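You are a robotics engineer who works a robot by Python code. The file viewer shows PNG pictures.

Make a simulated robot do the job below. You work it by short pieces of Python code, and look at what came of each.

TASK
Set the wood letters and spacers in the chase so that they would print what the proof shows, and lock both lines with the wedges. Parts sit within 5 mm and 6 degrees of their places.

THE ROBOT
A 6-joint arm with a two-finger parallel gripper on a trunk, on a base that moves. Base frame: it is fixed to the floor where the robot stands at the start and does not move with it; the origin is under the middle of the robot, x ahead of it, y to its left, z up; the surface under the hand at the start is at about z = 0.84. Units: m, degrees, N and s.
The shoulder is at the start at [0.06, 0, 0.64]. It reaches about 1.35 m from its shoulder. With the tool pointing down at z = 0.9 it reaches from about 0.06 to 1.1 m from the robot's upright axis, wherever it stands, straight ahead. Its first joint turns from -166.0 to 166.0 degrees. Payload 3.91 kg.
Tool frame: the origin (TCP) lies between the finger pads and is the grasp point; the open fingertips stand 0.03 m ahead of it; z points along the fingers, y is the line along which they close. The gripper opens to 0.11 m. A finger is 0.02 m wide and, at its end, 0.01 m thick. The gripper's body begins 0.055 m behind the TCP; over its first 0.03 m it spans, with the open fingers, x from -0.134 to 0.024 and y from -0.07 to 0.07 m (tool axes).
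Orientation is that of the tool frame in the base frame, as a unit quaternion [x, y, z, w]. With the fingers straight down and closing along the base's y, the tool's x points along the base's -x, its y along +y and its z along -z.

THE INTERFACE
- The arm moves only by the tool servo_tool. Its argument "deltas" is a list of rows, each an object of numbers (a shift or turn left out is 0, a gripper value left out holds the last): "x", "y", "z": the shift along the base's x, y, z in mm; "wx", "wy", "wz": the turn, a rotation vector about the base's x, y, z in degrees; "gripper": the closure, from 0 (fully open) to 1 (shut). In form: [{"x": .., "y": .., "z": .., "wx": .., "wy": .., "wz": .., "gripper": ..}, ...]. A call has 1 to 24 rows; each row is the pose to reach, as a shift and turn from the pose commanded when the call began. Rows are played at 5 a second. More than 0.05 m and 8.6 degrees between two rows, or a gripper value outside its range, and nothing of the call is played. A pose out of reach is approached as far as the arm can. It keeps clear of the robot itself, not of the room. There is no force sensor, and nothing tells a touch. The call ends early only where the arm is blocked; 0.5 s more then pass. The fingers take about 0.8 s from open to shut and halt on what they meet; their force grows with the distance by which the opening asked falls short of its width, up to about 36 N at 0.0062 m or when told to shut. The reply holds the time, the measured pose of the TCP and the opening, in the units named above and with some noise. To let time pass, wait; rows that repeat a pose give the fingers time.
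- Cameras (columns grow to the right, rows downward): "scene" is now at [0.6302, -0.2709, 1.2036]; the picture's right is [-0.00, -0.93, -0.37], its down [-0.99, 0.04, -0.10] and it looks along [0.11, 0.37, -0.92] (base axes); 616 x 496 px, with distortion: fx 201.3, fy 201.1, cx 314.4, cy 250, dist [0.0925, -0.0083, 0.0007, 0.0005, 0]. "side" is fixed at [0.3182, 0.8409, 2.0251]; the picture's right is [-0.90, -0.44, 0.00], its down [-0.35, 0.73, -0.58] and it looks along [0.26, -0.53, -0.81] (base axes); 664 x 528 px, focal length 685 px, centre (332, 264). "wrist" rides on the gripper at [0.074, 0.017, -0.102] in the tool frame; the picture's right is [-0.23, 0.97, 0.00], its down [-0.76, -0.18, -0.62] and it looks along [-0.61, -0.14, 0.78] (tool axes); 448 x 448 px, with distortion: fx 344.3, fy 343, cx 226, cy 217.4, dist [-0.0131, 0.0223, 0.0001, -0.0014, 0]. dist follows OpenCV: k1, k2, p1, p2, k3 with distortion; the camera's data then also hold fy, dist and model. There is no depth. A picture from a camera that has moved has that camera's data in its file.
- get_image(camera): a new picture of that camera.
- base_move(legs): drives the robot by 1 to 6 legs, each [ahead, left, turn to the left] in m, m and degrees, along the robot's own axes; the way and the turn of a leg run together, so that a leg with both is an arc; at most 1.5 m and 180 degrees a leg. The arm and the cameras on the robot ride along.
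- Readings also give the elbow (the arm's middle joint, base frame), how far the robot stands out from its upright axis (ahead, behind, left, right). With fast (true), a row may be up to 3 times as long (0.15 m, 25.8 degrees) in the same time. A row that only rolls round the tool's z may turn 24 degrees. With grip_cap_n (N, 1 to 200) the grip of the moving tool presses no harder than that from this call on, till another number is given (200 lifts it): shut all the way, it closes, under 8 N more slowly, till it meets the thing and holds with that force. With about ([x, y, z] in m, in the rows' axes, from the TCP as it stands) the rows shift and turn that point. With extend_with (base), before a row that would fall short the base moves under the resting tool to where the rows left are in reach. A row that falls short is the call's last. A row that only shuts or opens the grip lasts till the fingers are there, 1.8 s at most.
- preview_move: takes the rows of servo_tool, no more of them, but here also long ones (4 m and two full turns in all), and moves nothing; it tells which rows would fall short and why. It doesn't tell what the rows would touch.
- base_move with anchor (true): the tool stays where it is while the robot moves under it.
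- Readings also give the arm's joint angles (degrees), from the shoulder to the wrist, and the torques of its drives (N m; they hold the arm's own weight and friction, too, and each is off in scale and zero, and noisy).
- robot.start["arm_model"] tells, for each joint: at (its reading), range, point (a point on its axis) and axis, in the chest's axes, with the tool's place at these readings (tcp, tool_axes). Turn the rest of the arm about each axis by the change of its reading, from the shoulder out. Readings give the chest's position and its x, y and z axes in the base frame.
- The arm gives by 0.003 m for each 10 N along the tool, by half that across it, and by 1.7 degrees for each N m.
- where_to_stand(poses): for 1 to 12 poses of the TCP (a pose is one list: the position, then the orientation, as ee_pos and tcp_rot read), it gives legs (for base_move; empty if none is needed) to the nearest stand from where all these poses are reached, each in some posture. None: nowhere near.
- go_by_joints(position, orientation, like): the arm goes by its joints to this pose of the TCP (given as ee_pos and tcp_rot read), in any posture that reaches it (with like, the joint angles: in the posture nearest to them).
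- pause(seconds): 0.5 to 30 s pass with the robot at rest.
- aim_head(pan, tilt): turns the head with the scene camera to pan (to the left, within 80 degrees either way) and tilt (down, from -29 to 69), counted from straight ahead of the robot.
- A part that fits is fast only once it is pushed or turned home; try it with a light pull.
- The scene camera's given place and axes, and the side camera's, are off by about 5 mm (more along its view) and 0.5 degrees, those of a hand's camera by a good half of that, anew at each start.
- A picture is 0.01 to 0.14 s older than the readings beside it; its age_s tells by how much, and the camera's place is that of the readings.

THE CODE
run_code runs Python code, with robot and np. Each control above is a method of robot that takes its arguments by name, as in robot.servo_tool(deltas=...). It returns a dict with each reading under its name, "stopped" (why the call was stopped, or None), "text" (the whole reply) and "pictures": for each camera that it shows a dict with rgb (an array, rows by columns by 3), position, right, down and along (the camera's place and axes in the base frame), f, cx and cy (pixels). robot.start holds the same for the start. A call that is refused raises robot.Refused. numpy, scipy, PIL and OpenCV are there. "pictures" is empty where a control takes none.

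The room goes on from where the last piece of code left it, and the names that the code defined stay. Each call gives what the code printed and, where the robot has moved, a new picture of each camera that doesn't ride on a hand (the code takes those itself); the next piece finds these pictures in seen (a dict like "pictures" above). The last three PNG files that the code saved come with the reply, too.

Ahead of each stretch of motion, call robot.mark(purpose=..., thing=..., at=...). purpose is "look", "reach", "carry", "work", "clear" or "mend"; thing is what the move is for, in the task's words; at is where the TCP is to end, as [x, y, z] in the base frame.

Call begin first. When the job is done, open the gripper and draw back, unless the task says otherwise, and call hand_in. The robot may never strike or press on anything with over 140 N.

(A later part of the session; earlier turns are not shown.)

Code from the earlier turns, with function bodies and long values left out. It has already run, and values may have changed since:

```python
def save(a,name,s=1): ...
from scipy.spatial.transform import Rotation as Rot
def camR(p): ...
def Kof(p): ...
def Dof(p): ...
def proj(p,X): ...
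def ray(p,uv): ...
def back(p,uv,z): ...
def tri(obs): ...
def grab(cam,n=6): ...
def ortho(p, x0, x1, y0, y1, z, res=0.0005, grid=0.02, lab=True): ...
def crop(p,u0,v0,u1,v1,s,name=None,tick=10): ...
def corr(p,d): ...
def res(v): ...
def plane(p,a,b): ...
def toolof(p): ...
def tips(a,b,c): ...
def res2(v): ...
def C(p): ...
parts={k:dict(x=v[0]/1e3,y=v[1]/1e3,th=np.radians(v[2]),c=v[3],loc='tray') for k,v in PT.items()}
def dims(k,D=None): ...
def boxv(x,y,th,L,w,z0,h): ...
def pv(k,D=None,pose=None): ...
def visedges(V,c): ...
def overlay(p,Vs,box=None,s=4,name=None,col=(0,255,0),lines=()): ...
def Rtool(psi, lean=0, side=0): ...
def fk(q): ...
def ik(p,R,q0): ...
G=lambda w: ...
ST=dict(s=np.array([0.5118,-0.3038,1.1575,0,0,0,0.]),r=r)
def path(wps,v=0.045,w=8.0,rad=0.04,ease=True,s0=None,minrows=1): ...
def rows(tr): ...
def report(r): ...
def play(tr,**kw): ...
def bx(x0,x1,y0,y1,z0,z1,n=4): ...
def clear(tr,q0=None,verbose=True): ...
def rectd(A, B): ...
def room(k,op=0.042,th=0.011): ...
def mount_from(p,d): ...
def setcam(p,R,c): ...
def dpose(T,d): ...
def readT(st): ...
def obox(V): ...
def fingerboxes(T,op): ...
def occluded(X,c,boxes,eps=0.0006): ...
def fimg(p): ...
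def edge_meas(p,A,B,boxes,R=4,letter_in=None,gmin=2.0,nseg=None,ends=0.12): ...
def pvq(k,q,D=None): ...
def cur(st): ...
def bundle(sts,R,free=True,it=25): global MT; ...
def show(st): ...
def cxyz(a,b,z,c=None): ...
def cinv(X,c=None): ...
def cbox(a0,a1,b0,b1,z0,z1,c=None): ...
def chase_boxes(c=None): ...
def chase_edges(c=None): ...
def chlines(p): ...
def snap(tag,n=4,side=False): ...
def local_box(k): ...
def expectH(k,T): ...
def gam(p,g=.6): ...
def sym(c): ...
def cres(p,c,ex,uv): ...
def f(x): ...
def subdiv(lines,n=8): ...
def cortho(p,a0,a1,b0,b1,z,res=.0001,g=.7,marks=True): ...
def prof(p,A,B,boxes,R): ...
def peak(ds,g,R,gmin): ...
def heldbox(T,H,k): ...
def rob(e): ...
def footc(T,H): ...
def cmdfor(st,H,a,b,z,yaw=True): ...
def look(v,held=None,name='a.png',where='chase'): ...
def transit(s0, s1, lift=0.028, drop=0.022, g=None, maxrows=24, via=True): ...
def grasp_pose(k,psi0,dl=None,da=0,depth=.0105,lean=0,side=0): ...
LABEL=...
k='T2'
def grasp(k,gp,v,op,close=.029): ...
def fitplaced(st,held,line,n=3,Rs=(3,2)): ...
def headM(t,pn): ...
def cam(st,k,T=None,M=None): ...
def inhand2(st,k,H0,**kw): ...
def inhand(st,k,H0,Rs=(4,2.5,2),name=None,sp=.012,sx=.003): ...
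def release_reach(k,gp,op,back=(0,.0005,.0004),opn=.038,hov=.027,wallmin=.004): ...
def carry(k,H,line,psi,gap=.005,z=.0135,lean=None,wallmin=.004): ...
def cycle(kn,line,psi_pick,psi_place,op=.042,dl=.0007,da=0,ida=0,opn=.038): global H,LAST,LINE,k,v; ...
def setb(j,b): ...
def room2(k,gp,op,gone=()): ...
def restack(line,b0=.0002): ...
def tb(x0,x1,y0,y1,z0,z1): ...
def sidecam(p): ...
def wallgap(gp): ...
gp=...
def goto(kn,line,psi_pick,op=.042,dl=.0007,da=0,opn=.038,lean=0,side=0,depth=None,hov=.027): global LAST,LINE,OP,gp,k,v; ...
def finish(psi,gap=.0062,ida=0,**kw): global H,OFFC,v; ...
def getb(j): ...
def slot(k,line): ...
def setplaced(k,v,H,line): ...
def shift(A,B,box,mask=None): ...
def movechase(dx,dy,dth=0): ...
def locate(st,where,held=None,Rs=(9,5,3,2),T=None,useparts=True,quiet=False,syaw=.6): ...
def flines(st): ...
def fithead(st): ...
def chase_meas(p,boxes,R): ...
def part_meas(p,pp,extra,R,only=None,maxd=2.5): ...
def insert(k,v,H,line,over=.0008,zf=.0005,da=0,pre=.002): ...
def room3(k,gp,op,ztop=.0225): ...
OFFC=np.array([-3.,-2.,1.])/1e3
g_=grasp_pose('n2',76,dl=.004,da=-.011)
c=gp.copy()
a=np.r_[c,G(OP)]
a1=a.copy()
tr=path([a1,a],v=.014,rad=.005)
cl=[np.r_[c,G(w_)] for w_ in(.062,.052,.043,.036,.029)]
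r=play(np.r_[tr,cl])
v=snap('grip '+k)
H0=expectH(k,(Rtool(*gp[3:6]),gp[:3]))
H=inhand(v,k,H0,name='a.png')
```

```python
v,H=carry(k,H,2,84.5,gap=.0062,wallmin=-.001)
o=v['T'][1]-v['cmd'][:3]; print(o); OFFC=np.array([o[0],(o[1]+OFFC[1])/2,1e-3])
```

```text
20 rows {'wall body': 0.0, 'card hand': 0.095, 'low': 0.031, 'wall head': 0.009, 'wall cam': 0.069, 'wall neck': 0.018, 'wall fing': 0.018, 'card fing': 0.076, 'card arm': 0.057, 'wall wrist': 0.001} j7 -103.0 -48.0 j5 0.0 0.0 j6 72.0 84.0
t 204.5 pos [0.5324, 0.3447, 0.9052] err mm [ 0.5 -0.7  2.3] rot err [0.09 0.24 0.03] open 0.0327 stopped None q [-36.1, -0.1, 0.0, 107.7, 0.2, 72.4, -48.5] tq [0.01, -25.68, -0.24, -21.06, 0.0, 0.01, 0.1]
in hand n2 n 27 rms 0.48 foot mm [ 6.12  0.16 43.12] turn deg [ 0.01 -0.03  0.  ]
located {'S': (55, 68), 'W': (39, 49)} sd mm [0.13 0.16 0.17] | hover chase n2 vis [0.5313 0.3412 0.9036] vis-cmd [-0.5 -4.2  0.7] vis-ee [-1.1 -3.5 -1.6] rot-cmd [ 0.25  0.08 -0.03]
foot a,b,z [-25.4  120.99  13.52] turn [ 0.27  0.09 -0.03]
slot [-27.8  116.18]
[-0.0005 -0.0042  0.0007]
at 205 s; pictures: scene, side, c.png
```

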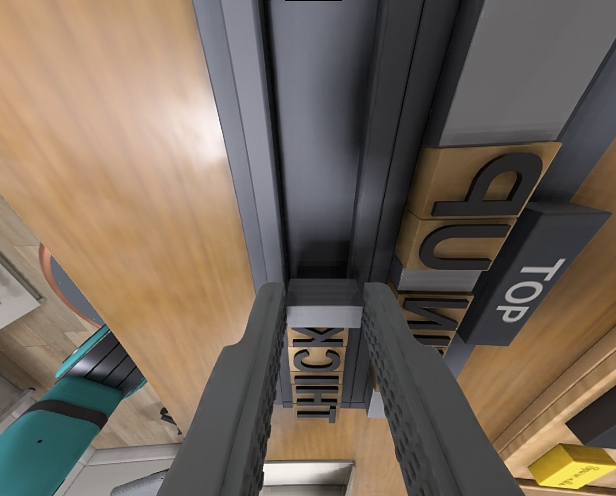

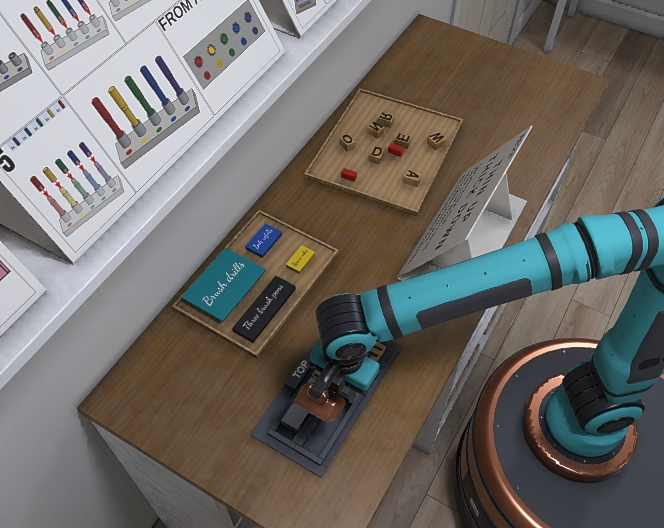

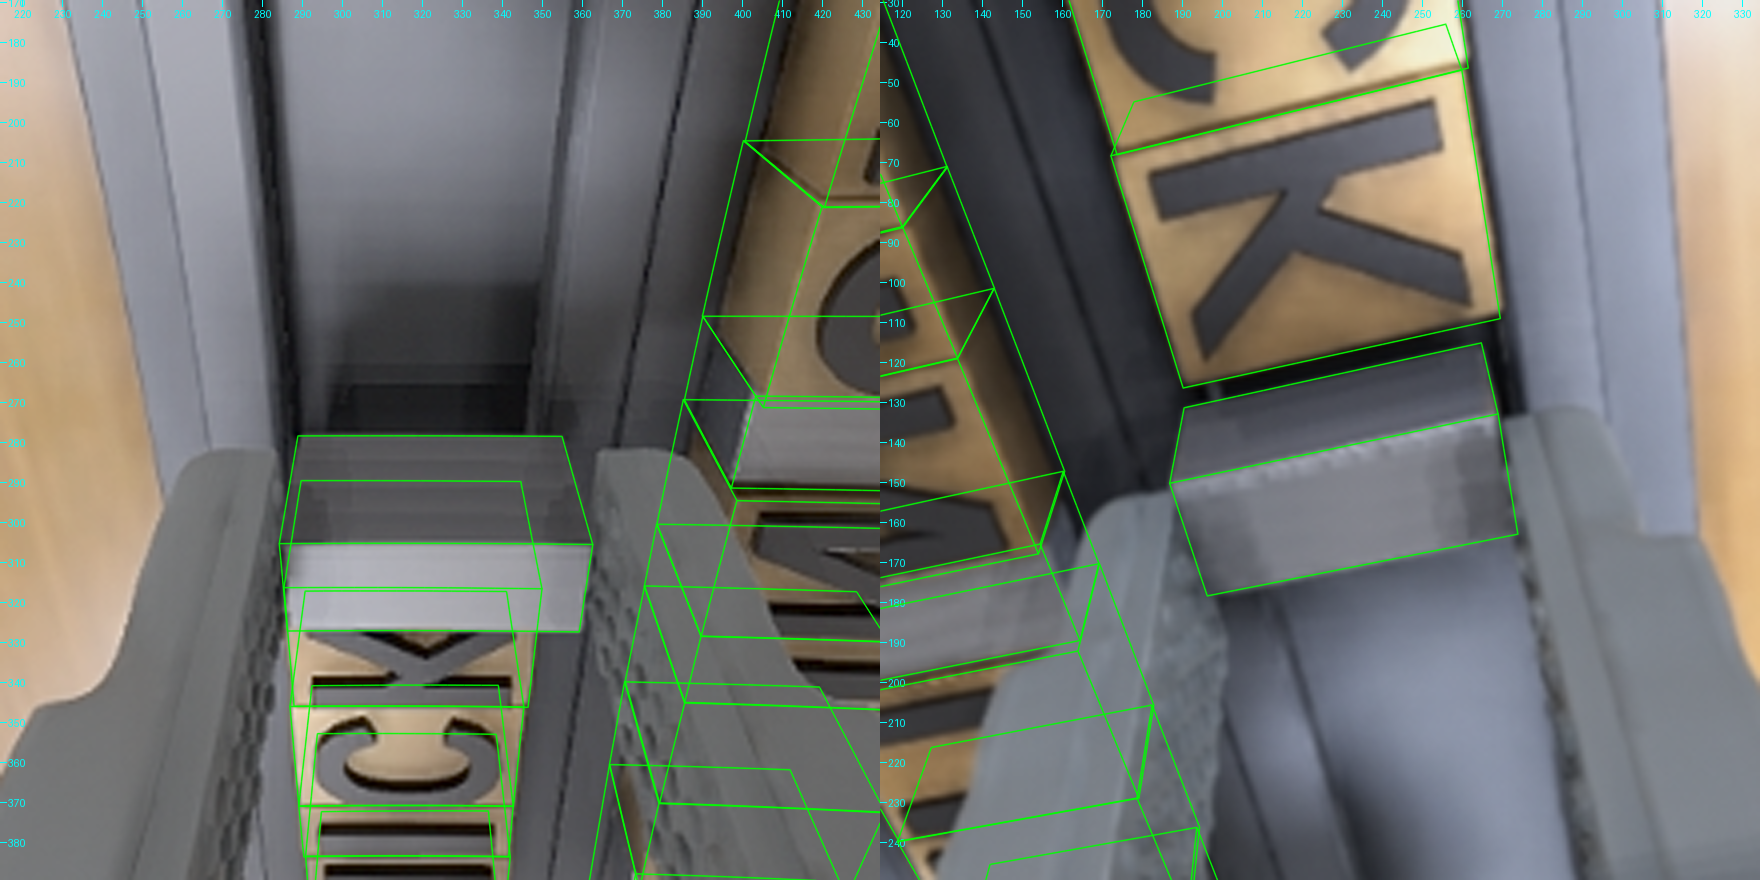

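```python
v,H=insert(k,v,H,2)
g_=grasp_pose('D',2,dl=-.001); print(room2('D',g_,.042), g_)
```

```text
t 205.8 pos [0.5284, 0.3398, 0.8924] err mm [-0.5 -0.3  2.6] rot err [ 0.15 -0.33 -0.  ] open 0.0327 stopped None q [-36.1, -0.5, 0.0, 109.4, -0.1, 70.6, -48.4] tq [-0.48, -25.84, -1.11, -18.05, 0.55, 1.08, -0.14]
in hand n2 n 24 rms 0.49 foot mm [ 5.87  0.06 43.08] turn deg [ 0.01 -0.24  0.  ]
located {'S': (53, 70), 'W': (37, 45)} sd mm [0.13 0.13 0.15] | home n2 vis [0.528  0.3381 0.8917] vis-cmd [-1.  -1.9  1.9] vis-ee [-0.4 -1.7 -0.7] rot-cmd [ 0.3 -0.3 -0.2]
foot a,b,z [-28.1  117.89   1.74] turn [ 0.57 -0.28 -0.18]
slot [-27.8  116.18]
[(45.7, 'q1', 4.3), (5.9, 'q2', 4.3)] [ 0.7197 -0.2518  0.8896  3.2548  0.      0.    ]
at 206 s; pictures: scene, side, b.png
```

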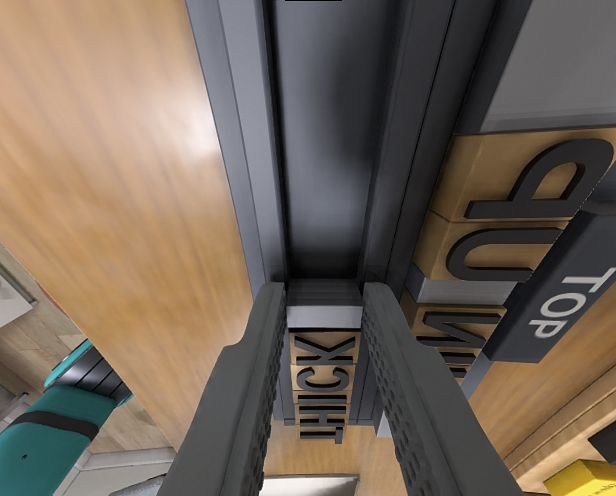

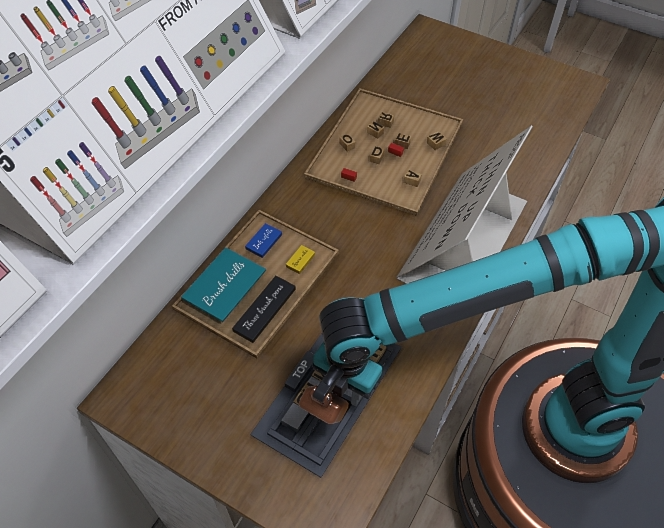

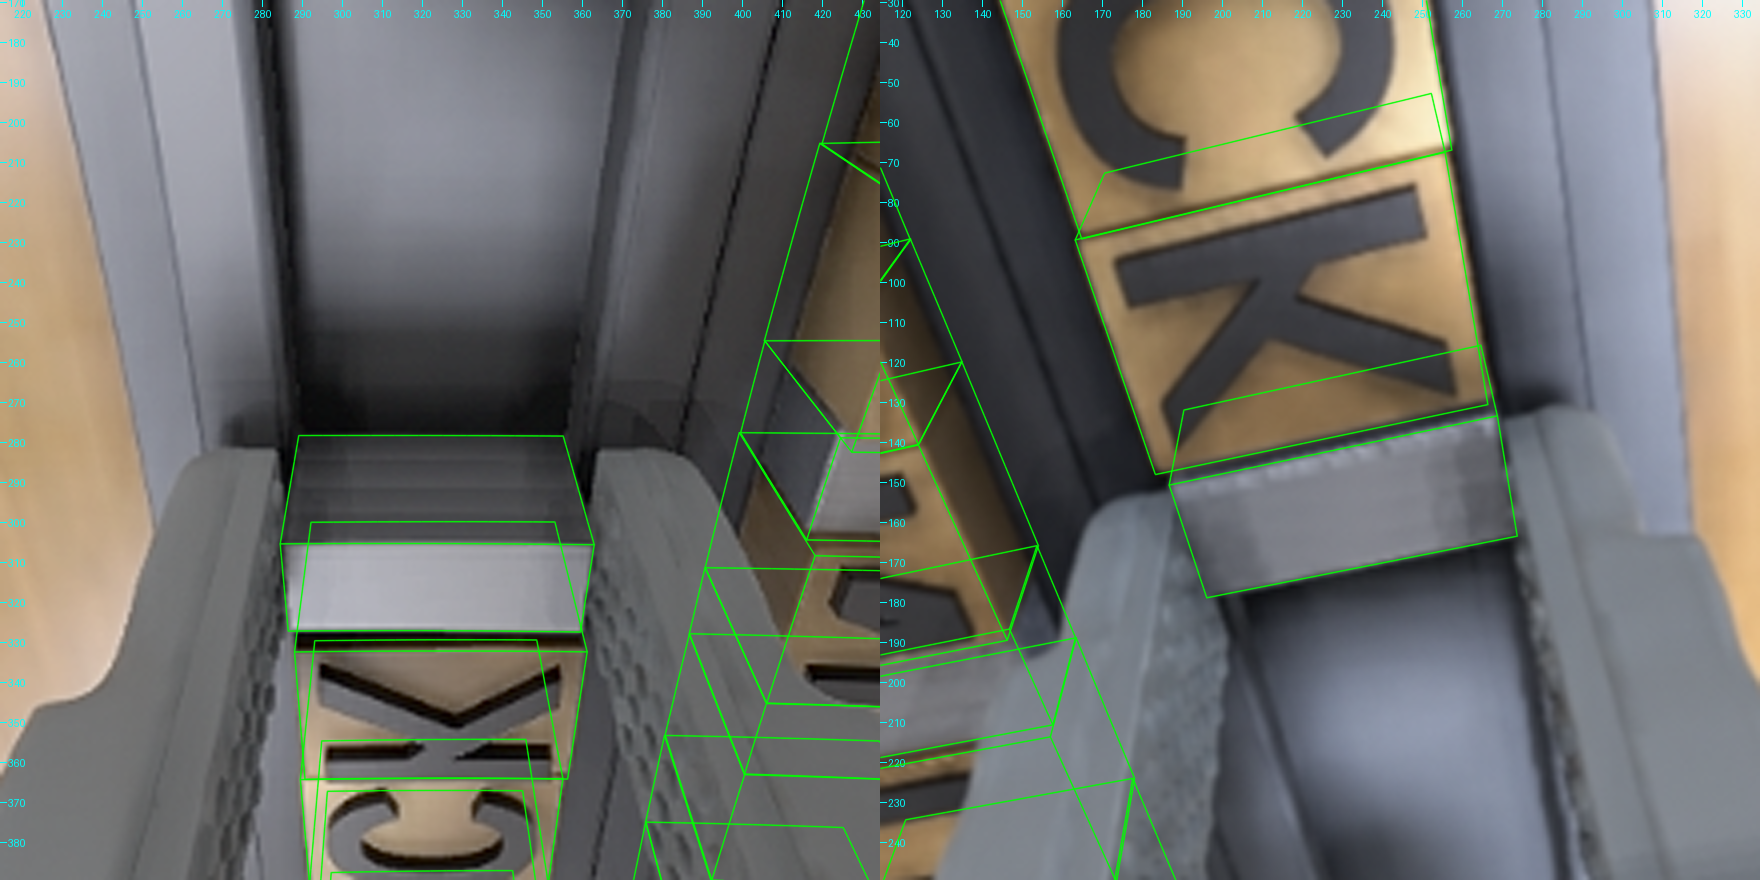

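```python
goto('D',2,2,op=.042,dl=-.001,opn=.040)
```

```text
line 2 [('T1', np.float64(11.9)), ('H2', np.float64(36.0)), ('I2', np.float64(54.7)), ('C', np.float64(73.4)), ('K', np.float64(97.1)), ('n2', np.float64(117.9))]
D [(45.7, 'q1', 4.3), (5.9, 'q2', 4.3)] [ 0.7197 -0.2518  0.8896  3.2548  0.      0.    ]
17 rows {'wall body': 0.133, 'card hand': 0.081, 'low': 0.039, 'wall head': 0.035, 'wall cam': 0.221, 'wall neck': 0.124, 'wall fing': 0.149, 'card fing': 0.082, 'card arm': 0.086, 'wall wrist': 0.107} j7 -49.0 -24.0 j5 0.0 0.0 j6 73.0 78.0
t 206.4 pos [0.5265, 0.3402, 0.8915] err mm [-2.5 -0.3  1.3] rot err [ 0.08 -0.08 -0.  ] open 0.0397 stopped None q [-36.2, -0.4, 0.0, 109.3, -0.1, 70.8, -48.3] tq [0.6, -24.65, -1.19, -20.14, 0.13, 0.02, -0.13]
t 210.8 pos [0.7199, -0.2506, 0.9156] err mm [-2.8  1.2  0.8] rot err [-0.23  0.11  0.07] open 0.0423 stopped None q [20.8, 11.1, 0.0, 93.0, -0.2, 75.7, -24.1] tq [0.42, -38.07, -0.45, -20.33, -0.03, -0.15, -0.14]
located {'S': (51, 65), 'W': (61, 71)} sd mm [0.11 0.11 0.08] | hover D vis [ 0.7194 -0.2525  0.9166] vis-cmd [-3.3 -0.7  1.8] vis-ee [-0.5 -1.9  1. ] rot-cmd [-0.27 -0.01  0.13]
at 211 s; pictures: scene, side, c.png
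```

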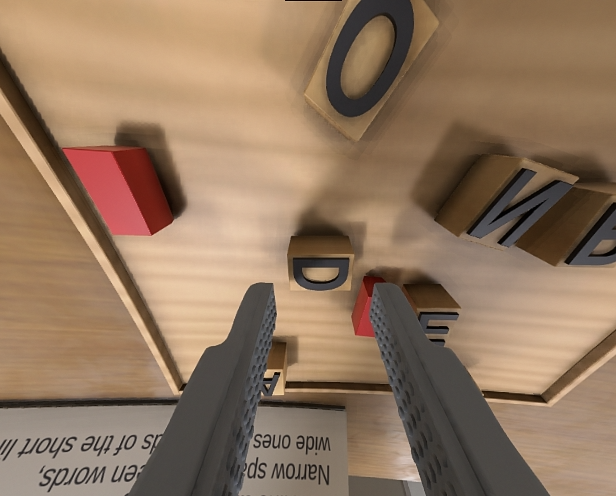

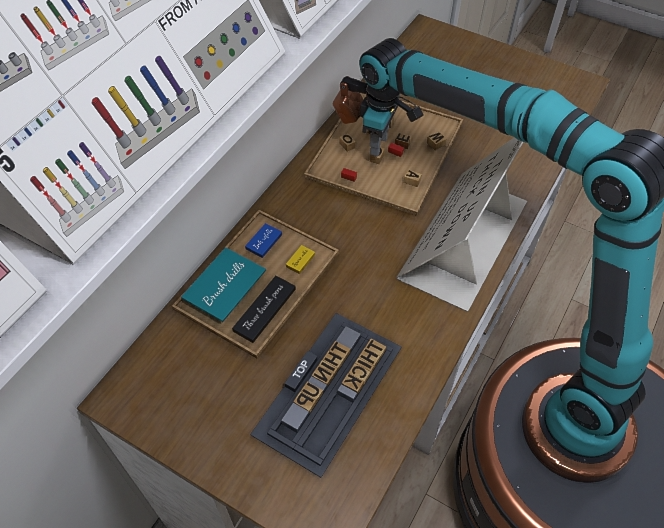

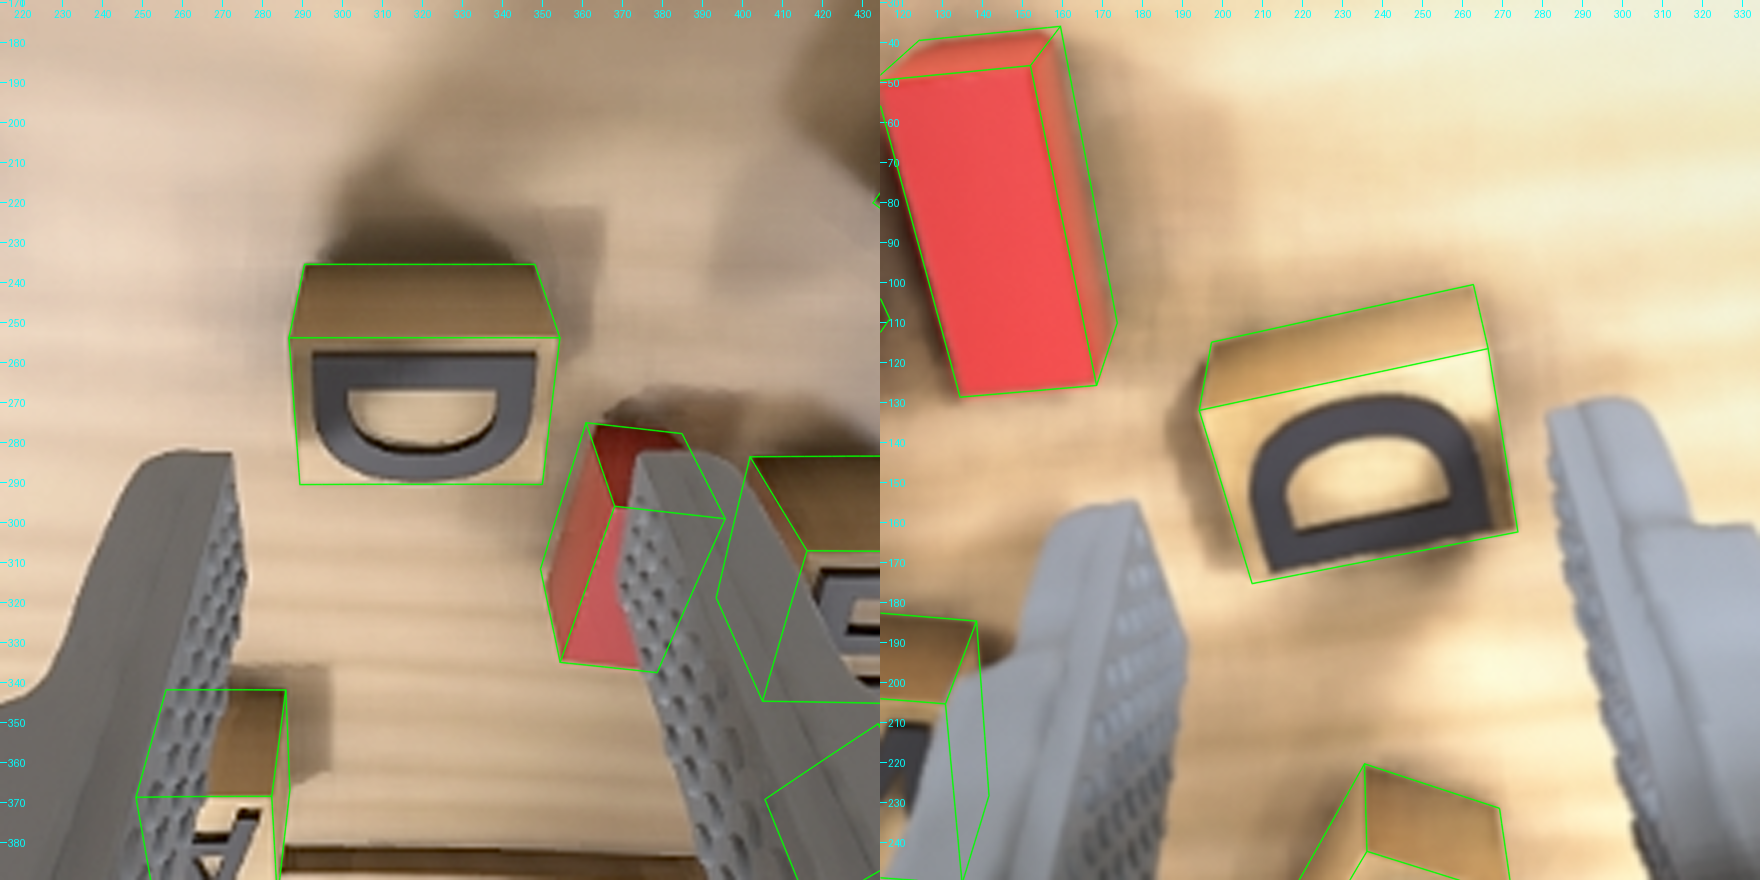

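```python
finish(-95.5)
g_=grasp_pose('O',-122,dl=-.001); print(room2('O',g_,.044), g_, wallgap(g_))
```

```text
t 212.6 pos [0.7199, -0.2488, 0.8905] err mm [-3.1  2.4  2.8] rot err [-0.12  0.23  0.19] open 0.0329 stopped None q [20.7, 11.7, 0.0, 95.1, -0.2, 73.1, -24.0] tq [1.13, -38.58, -0.9, -20.76, 0.04, -0.04, -0.18]
in hand D n 30 rms 0.5 foot mm [-1.03  0.21 40.74] turn deg [ 0.01 -0.48 -0.  ]
18 rows {'wall body': 0.132, 'card hand': 0.088, 'low': 0.028, 'wall head': 0.035, 'wall cam': 0.221, 'wall neck': 0.123, 'wall fing': 0.149, 'card fing': 0.072, 'card arm': 0.086, 'wall wrist': 0.106} j7 -24.0 133.0 j5 0.0 0.0 j6 72.0 78.0
t 217.4 pos [0.5274, 0.3615, 0.901] err mm [-3.1  1.4  0.9] rot err [-0.01 -0.16 -0.13] open 0.0329 stopped None q [-37.7, 0.6, 0.0, 107.2, -0.1, 71.9, 133.3] tq [1.09, -26.02, -0.32, -20.2, -0.08, 0.01, -0.21]
in hand D n 20 rms 0.61 foot mm [-1.25  0.07 40.43] turn deg [-0.   -0.19  0.  ]
located {'S': (63, 77), 'W': (21, 24)} sd mm [0.13 0.13 0.19] | hover chase D vis [0.528  0.3585 0.9011] vis-cmd [-2.5 -1.6  1. ] vis-ee [ 0.6 -3.   0.1] rot-cmd [-0.15 -0.22 -0.27]
foot a,b,z [-29.88 142.43  13.83] turn [-0.32 -0.24 -0.28]
slot [-27.8  135.02]
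t 218.7 pos [0.5296, 0.3524, 0.888] err mm [-2.2  0.7  1.2] rot err [-0.08 -0.08  0.24] open 0.0329 stopped None q [-37.0, 0.5, 0.0, 108.8, -0.1, 70.5, 132.1] tq [1.76, -26.6, -0.51, -18.94, -0.19, 0.56, -0.28]
in hand D n 12 rms 0.52 foot mm [-1.14 -0.05 40.78] turn deg [-0.01  0.5  -0.  ]
located {'S': (54, 63), 'W': (22, 25)} sd mm [0.1  0.14 0.19] | home D vis [0.5291 0.3497 0.8883] vis-cmd [-2.6 -2.   1.5] vis-ee [-0.5 -2.7  0.3] rot-cmd [-0.12 -0.15 -0.02]
foot a,b,z [-28.11 133.91   0.62] turn [ 0.4  -0.17  0.25]
slot [-27.8  135.02]
[(55.5, 'N2', 5.3), (59.5, 'q1', 5.3)] [   0.8016   -0.2584    0.8896 -122.2899    0.        0.    ] ({'body': 24, 'head': 77, 'cam': 15, 'neck': 36, 'fing': 45, 'wrist': 30}, array([ 19.,  20.,   0.,  84.,   0.,  76., 103.]))
at 219 s; pictures: scene, side, a.png, c.png, b.png
```

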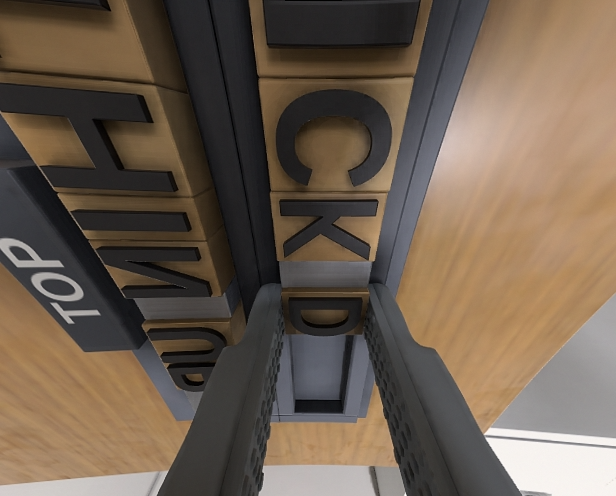

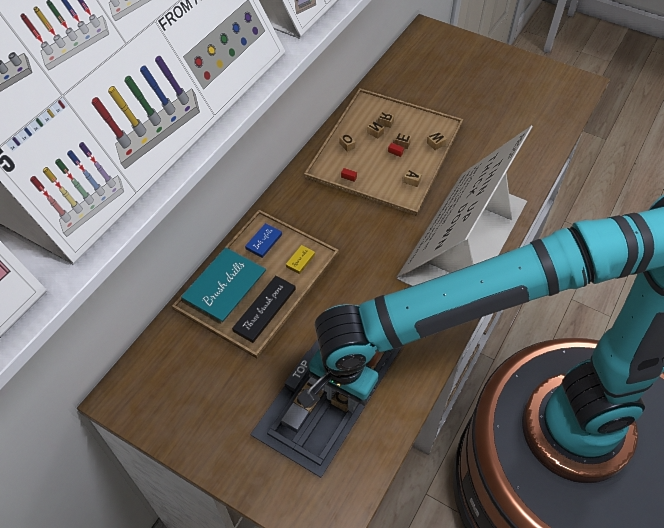

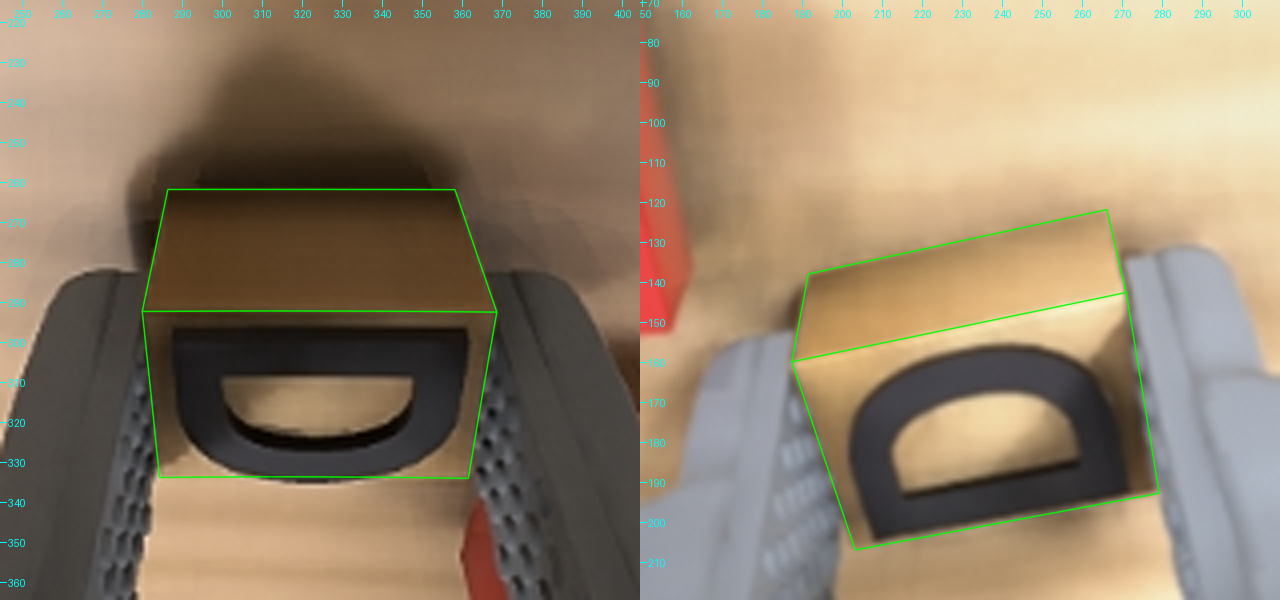

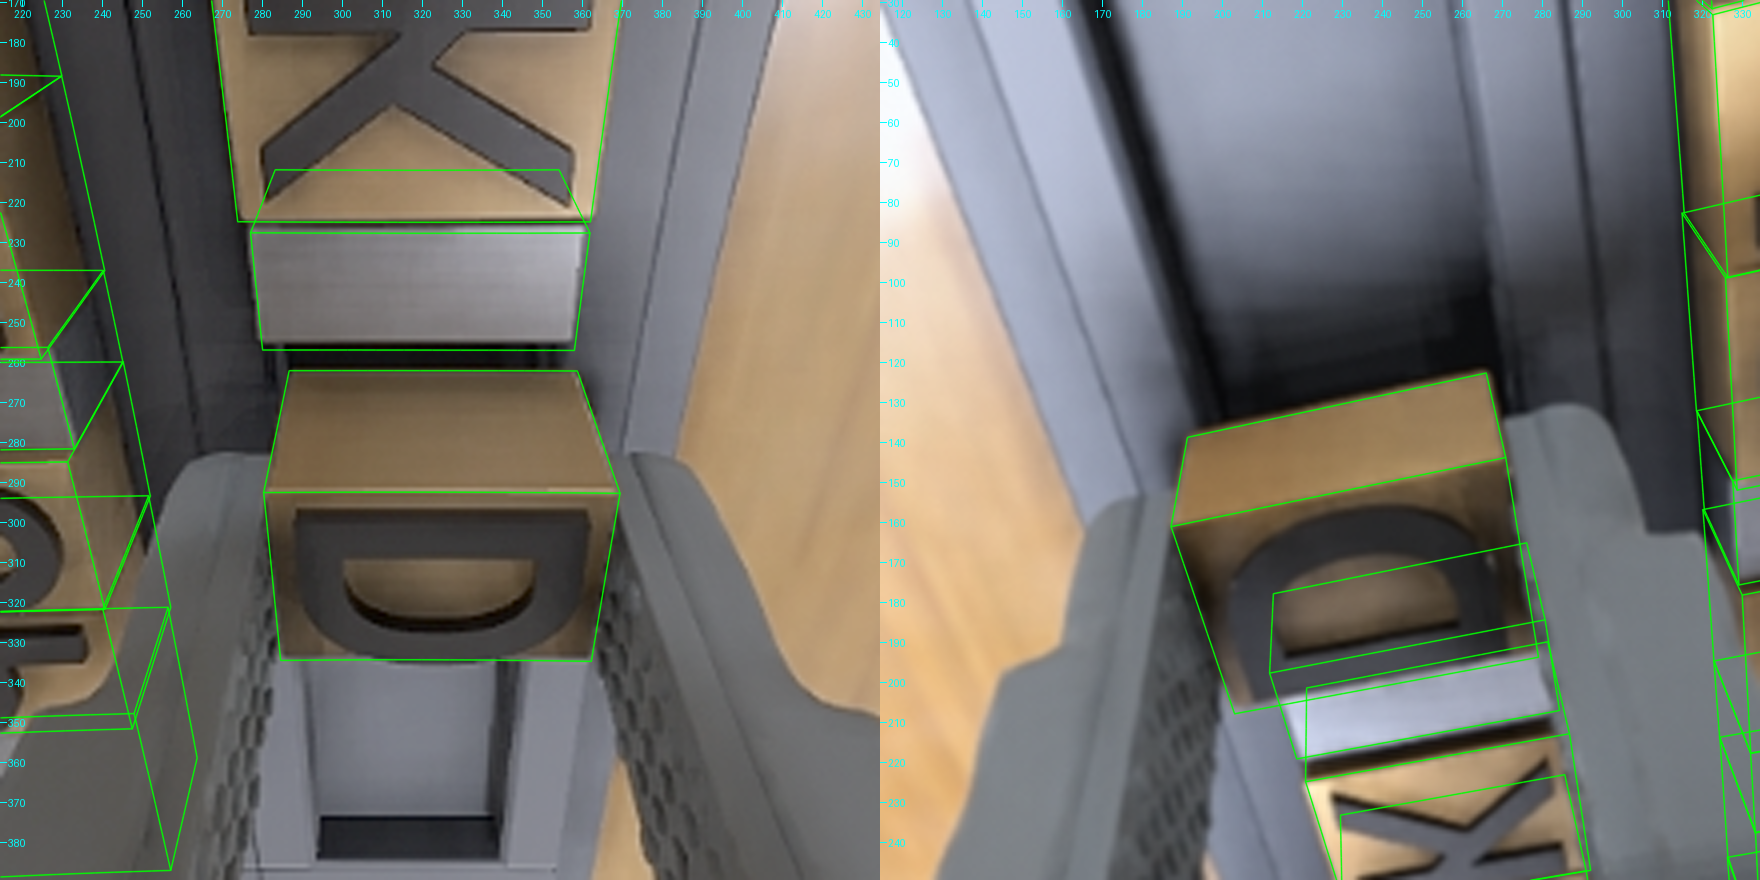

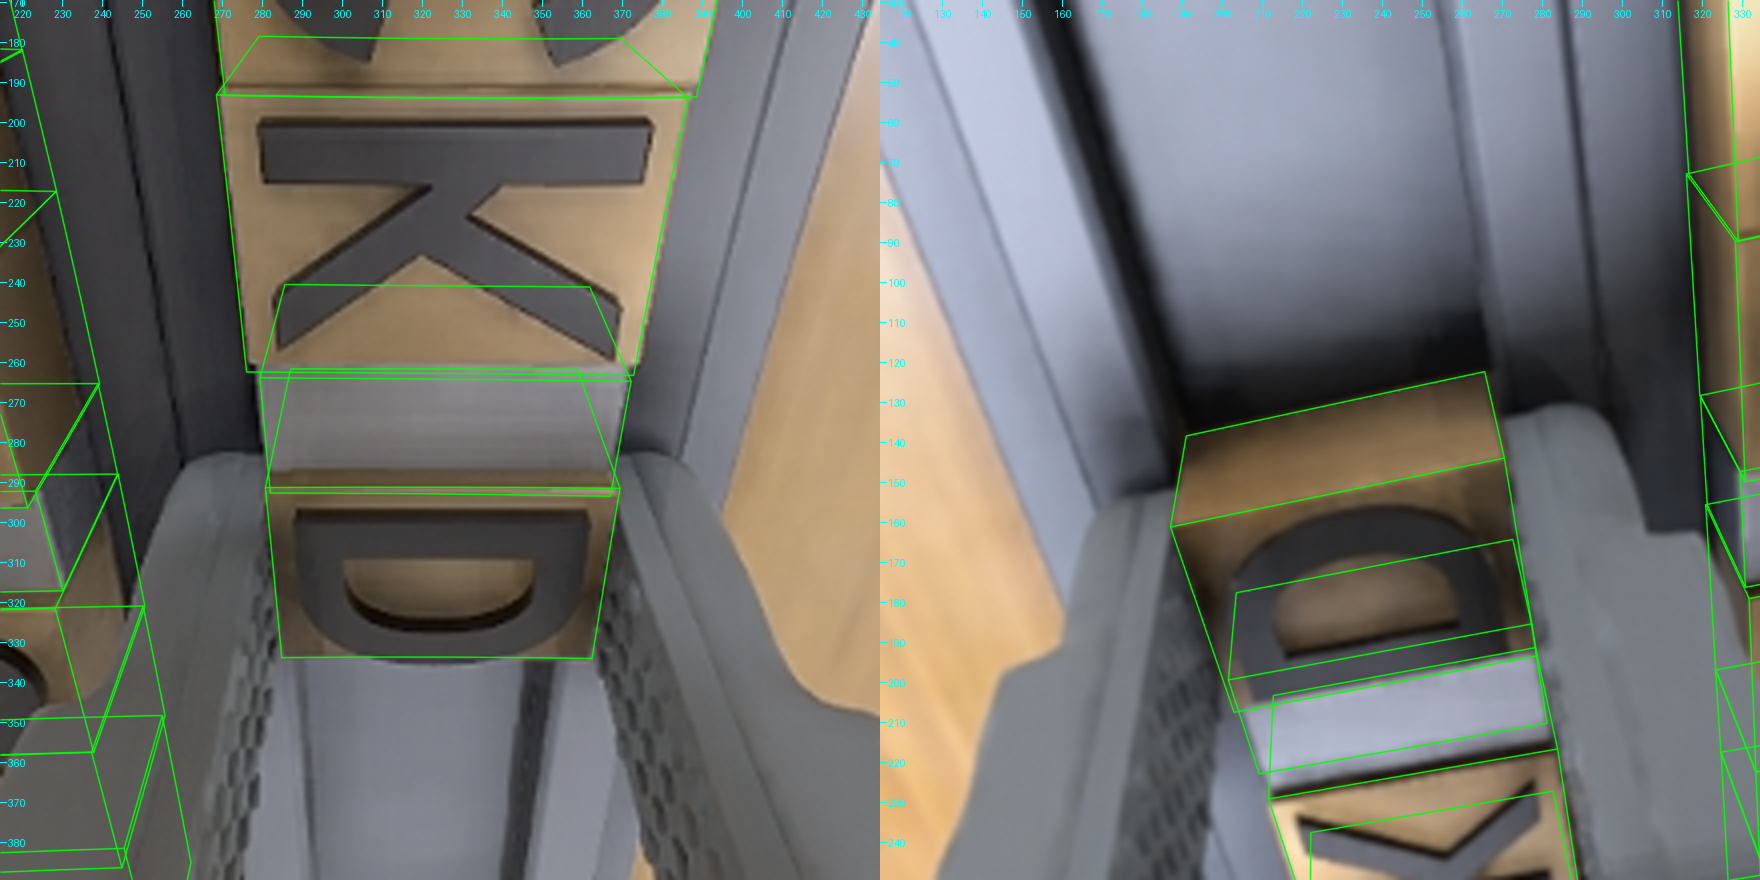

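```python
goto('O',2,-122,op=.044,dl=-.001,opn=.040)
print(ST['r'].get('stands out'))
```

```text
line 2 [('T1', np.float64(11.9)), ('H2', np.float64(35.6)), ('I2', np.float64(54.2)), ('C', np.float64(72.9)), ('K', np.float64(96.6)), ('n2', np.float64(115.3)), ('D', np.float64(134.0))]
O [(55.5, 'N2', 5.3), (59.5, 'q1', 5.3)] [   0.8016   -0.2584    0.8896 -122.2899    0.        0.    ]
18 rows {'wall body': 0.021, 'card hand': 0.091, 'low': 0.036, 'wall head': 0.074, 'wall cam': 0.012, 'wall neck': 0.033, 'wall fing': 0.042, 'card fing': 0.092, 'card arm': 0.081, 'wall wrist': 0.024} j7 103.0 132.0 j5 0.0 0.0 j6 73.0 81.0
t 219.5 pos [0.5294, 0.3518, 0.8887] err mm [-2.4 -0.3  1.5] rot err [-0.08 -0.08  0.08] open 0.0402 stopped None q [-37.0, 0.5, 0.0, 108.7, -0.1, 70.6, 132.1] tq [0.44, -24.91, -1.59, -19.14, -0.14, 0.11, -0.07]
t 224.4 pos [0.8017, -0.2567, 0.9177] err mm [-2.9  1.7  2.9] rot err [ 0.16 -0.05  0.03] open 0.0442 stopped None q [19.1, 18.8, 0.0, 82.3, 0.1, 78.7, 103.2] tq [-0.19, -44.15, -0.97, -20.21, -0.08, 0.0, -0.15]
located {'S': (26, 26), 'W': (24, 27)} sd mm [0.14 0.19 0.21] | hover O vis [ 0.8001 -0.2588  0.9174] vis-cmd [-4.5 -0.4  2.6] vis-ee [-1.6 -2.1 -0.3] rot-cmd [ 0.13 -0.02 -0.02]
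[0.882, 0.305, 0.305, 0.368]
at 224 s; pictures: scene, side, c.png
```

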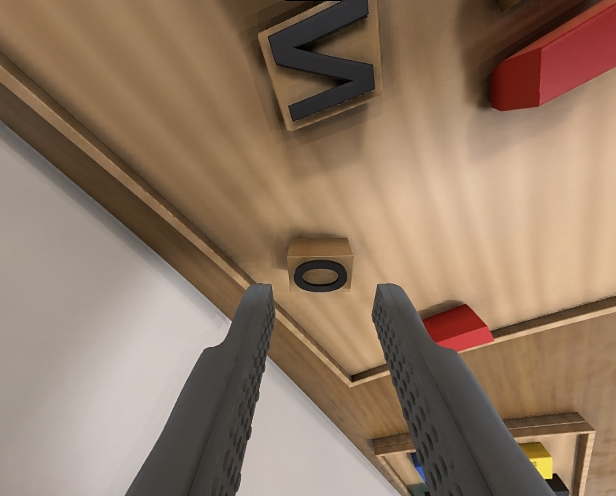

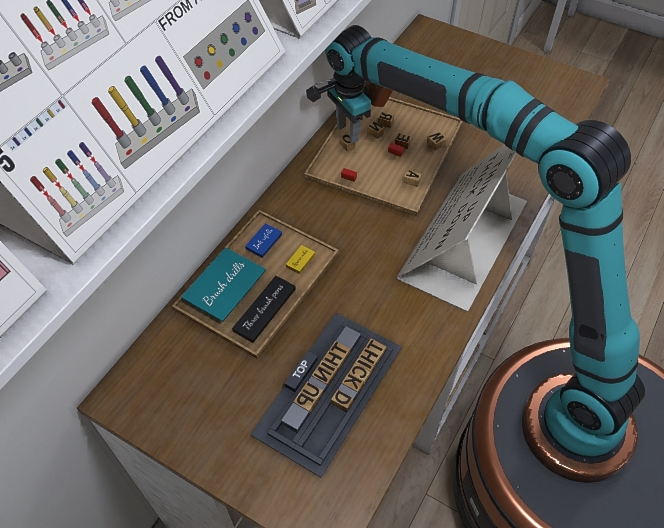

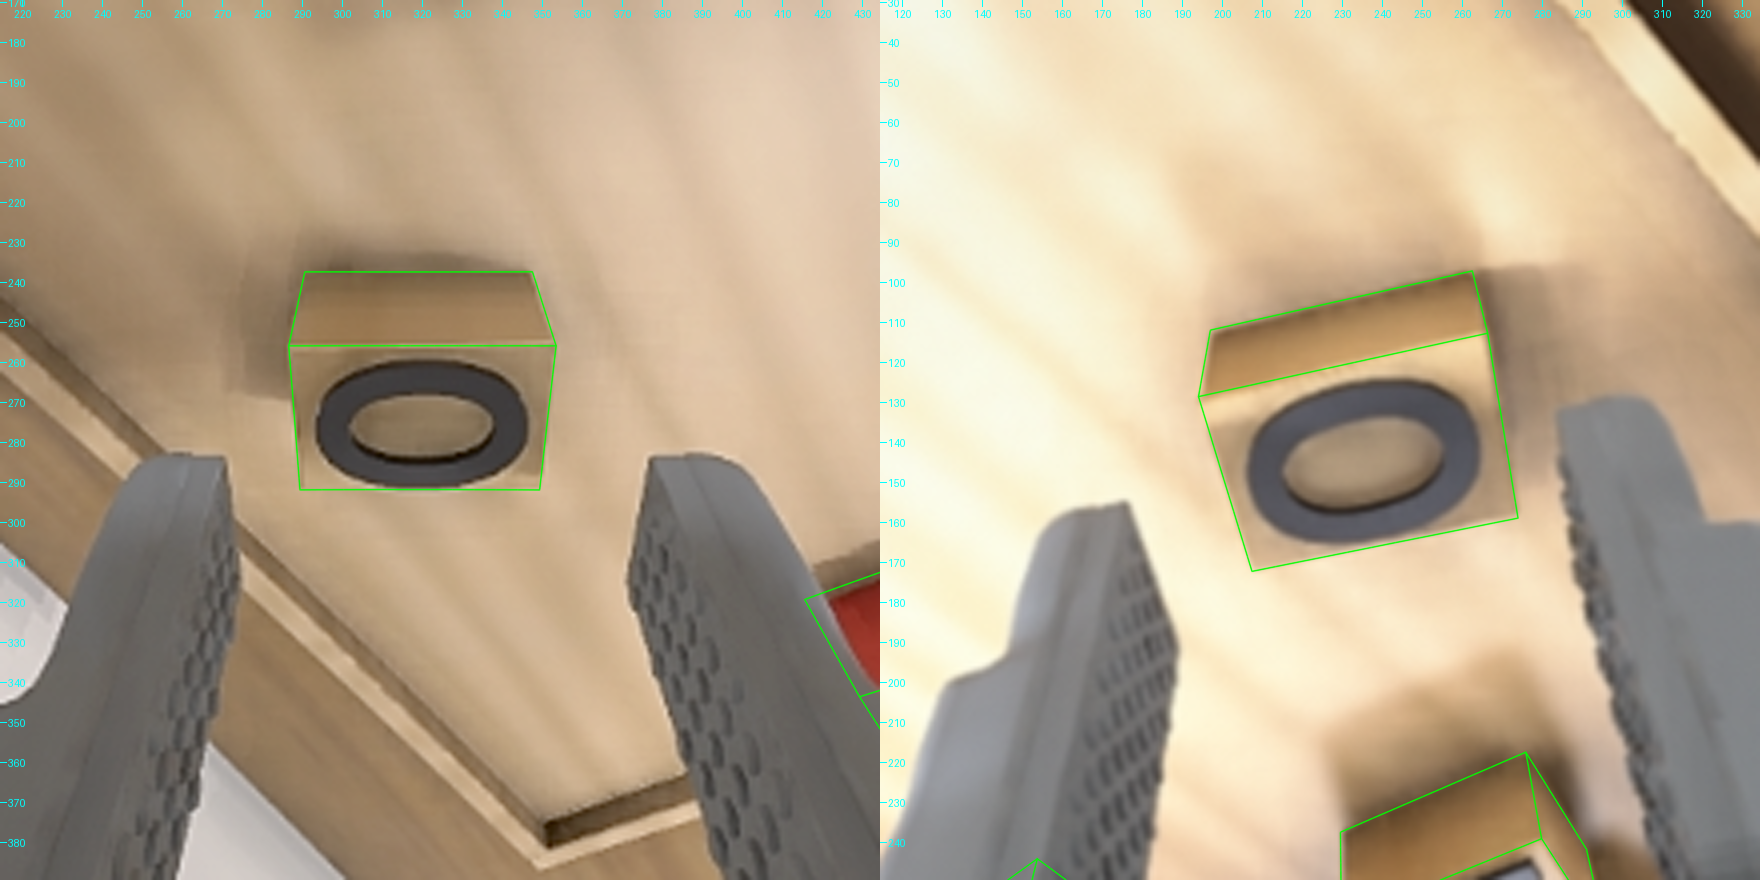

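```python
finish(-95.5)
g_=grasp_pose('W',-31,dl=-.001); print(room2('W',g_,.044), g_, wallgap(g_))
```

```text
t 226.3 pos [0.8025, -0.2562, 0.8877] err mm [-3.6  1.9  0.7] rot err [0.3  0.17 0.17] open 0.0331 stopped None q [19.2, 19.4, 0.0, 84.5, 0.2, 76.0, 103.1] tq [0.17, -45.53, -0.96, -20.72, -0.06, -0.05, -0.11]
in hand O n 34 rms 0.58 foot mm [-0.06  0.09 39.48] turn deg [ 0.   -0.26  0.01]
19 rows {'wall body': 0.019, 'card hand': 0.098, 'low': 0.027, 'wall head': 0.073, 'wall cam': 0.01, 'wall neck': 0.032, 'wall fing': 0.04, 'card fing': 0.099, 'card arm': 0.078, 'wall wrist': 0.023} j7 103.0 134.0 j5 0.0 0.0 j6 72.0 81.0
t 231.4 pos [0.5322, 0.3808, 0.8997] err mm [-2.5 -1.2  0.8] rot err [ 0.08  0.08 -0.23] open 0.0331 stopped None q [-39.0, 2.2, 0.0, 105.6, 0.0, 72.0, 134.7] tq [1.15, -28.01, -1.34, -20.26, -0.11, 0.19, -0.1]
in hand O n 35 rms 0.64 foot mm [-0.04  0.08 39.65] turn deg [-0.    0.76 -0.  ]
located {'S': (53, 67), 'W': (18, 21)} sd mm [0.13 0.13 0.17] | hover chase O vis [0.5314 0.3789 0.8998] vis-cmd [-3.3 -3.1  0.9] vis-ee [-0.8 -1.9  0.1] rot-cmd [-0.06 -0.1  -0.29]
foot a,b,z [-28.51 164.3   13.26] turn [ 0.71 -0.11 -0.28]
slot [-27.8  158.88]
t 232.6 pos [0.5317, 0.3754, 0.8874] err mm [-3.1 -0.3  1.3] rot err [ 0.08  0.08 -0.1 ] open 0.0331 stopped None q [-38.6, 2.1, 0.0, 106.9, 0.0, 70.8, 133.8] tq [0.2, -27.64, -1.19, -19.77, -0.04, 0.17, -0.08]
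in hand O n 27 rms 0.51 foot mm [ 0.34  0.03 39.27] turn deg [ 0.01  1.41 -0.01]
located {'S': (44, 60), 'W': (19, 21)} sd mm [0.11 0.1  0.14] | home O vis [0.5314 0.3734 0.8882] vis-cmd [-3.4 -2.3  2.1] vis-ee [-0.3 -2.   0.8] rot-cmd [-0.07 -0.06 -0.1 ]
foot a,b,z [-28.04 159.24   2.01] turn [ 1.35 -0.06  0.19]
slot [-27.8  158.88]
[(33.1, 'E', 5.3), (69.5, 'E', 5.3)] [  0.6116  -0.3574   0.8896 -28.3785   0.       0.    ] ({'body': 221, 'head': 141, 'cam': 305, 'neck': 218, 'fing': 241, 'wrist': 200}, array([ 33.,   8.,   0., 101.,   0.,  72.,  -5.]))
at 233 s; pictures: scene, side, a.png, c.png, b.png
```

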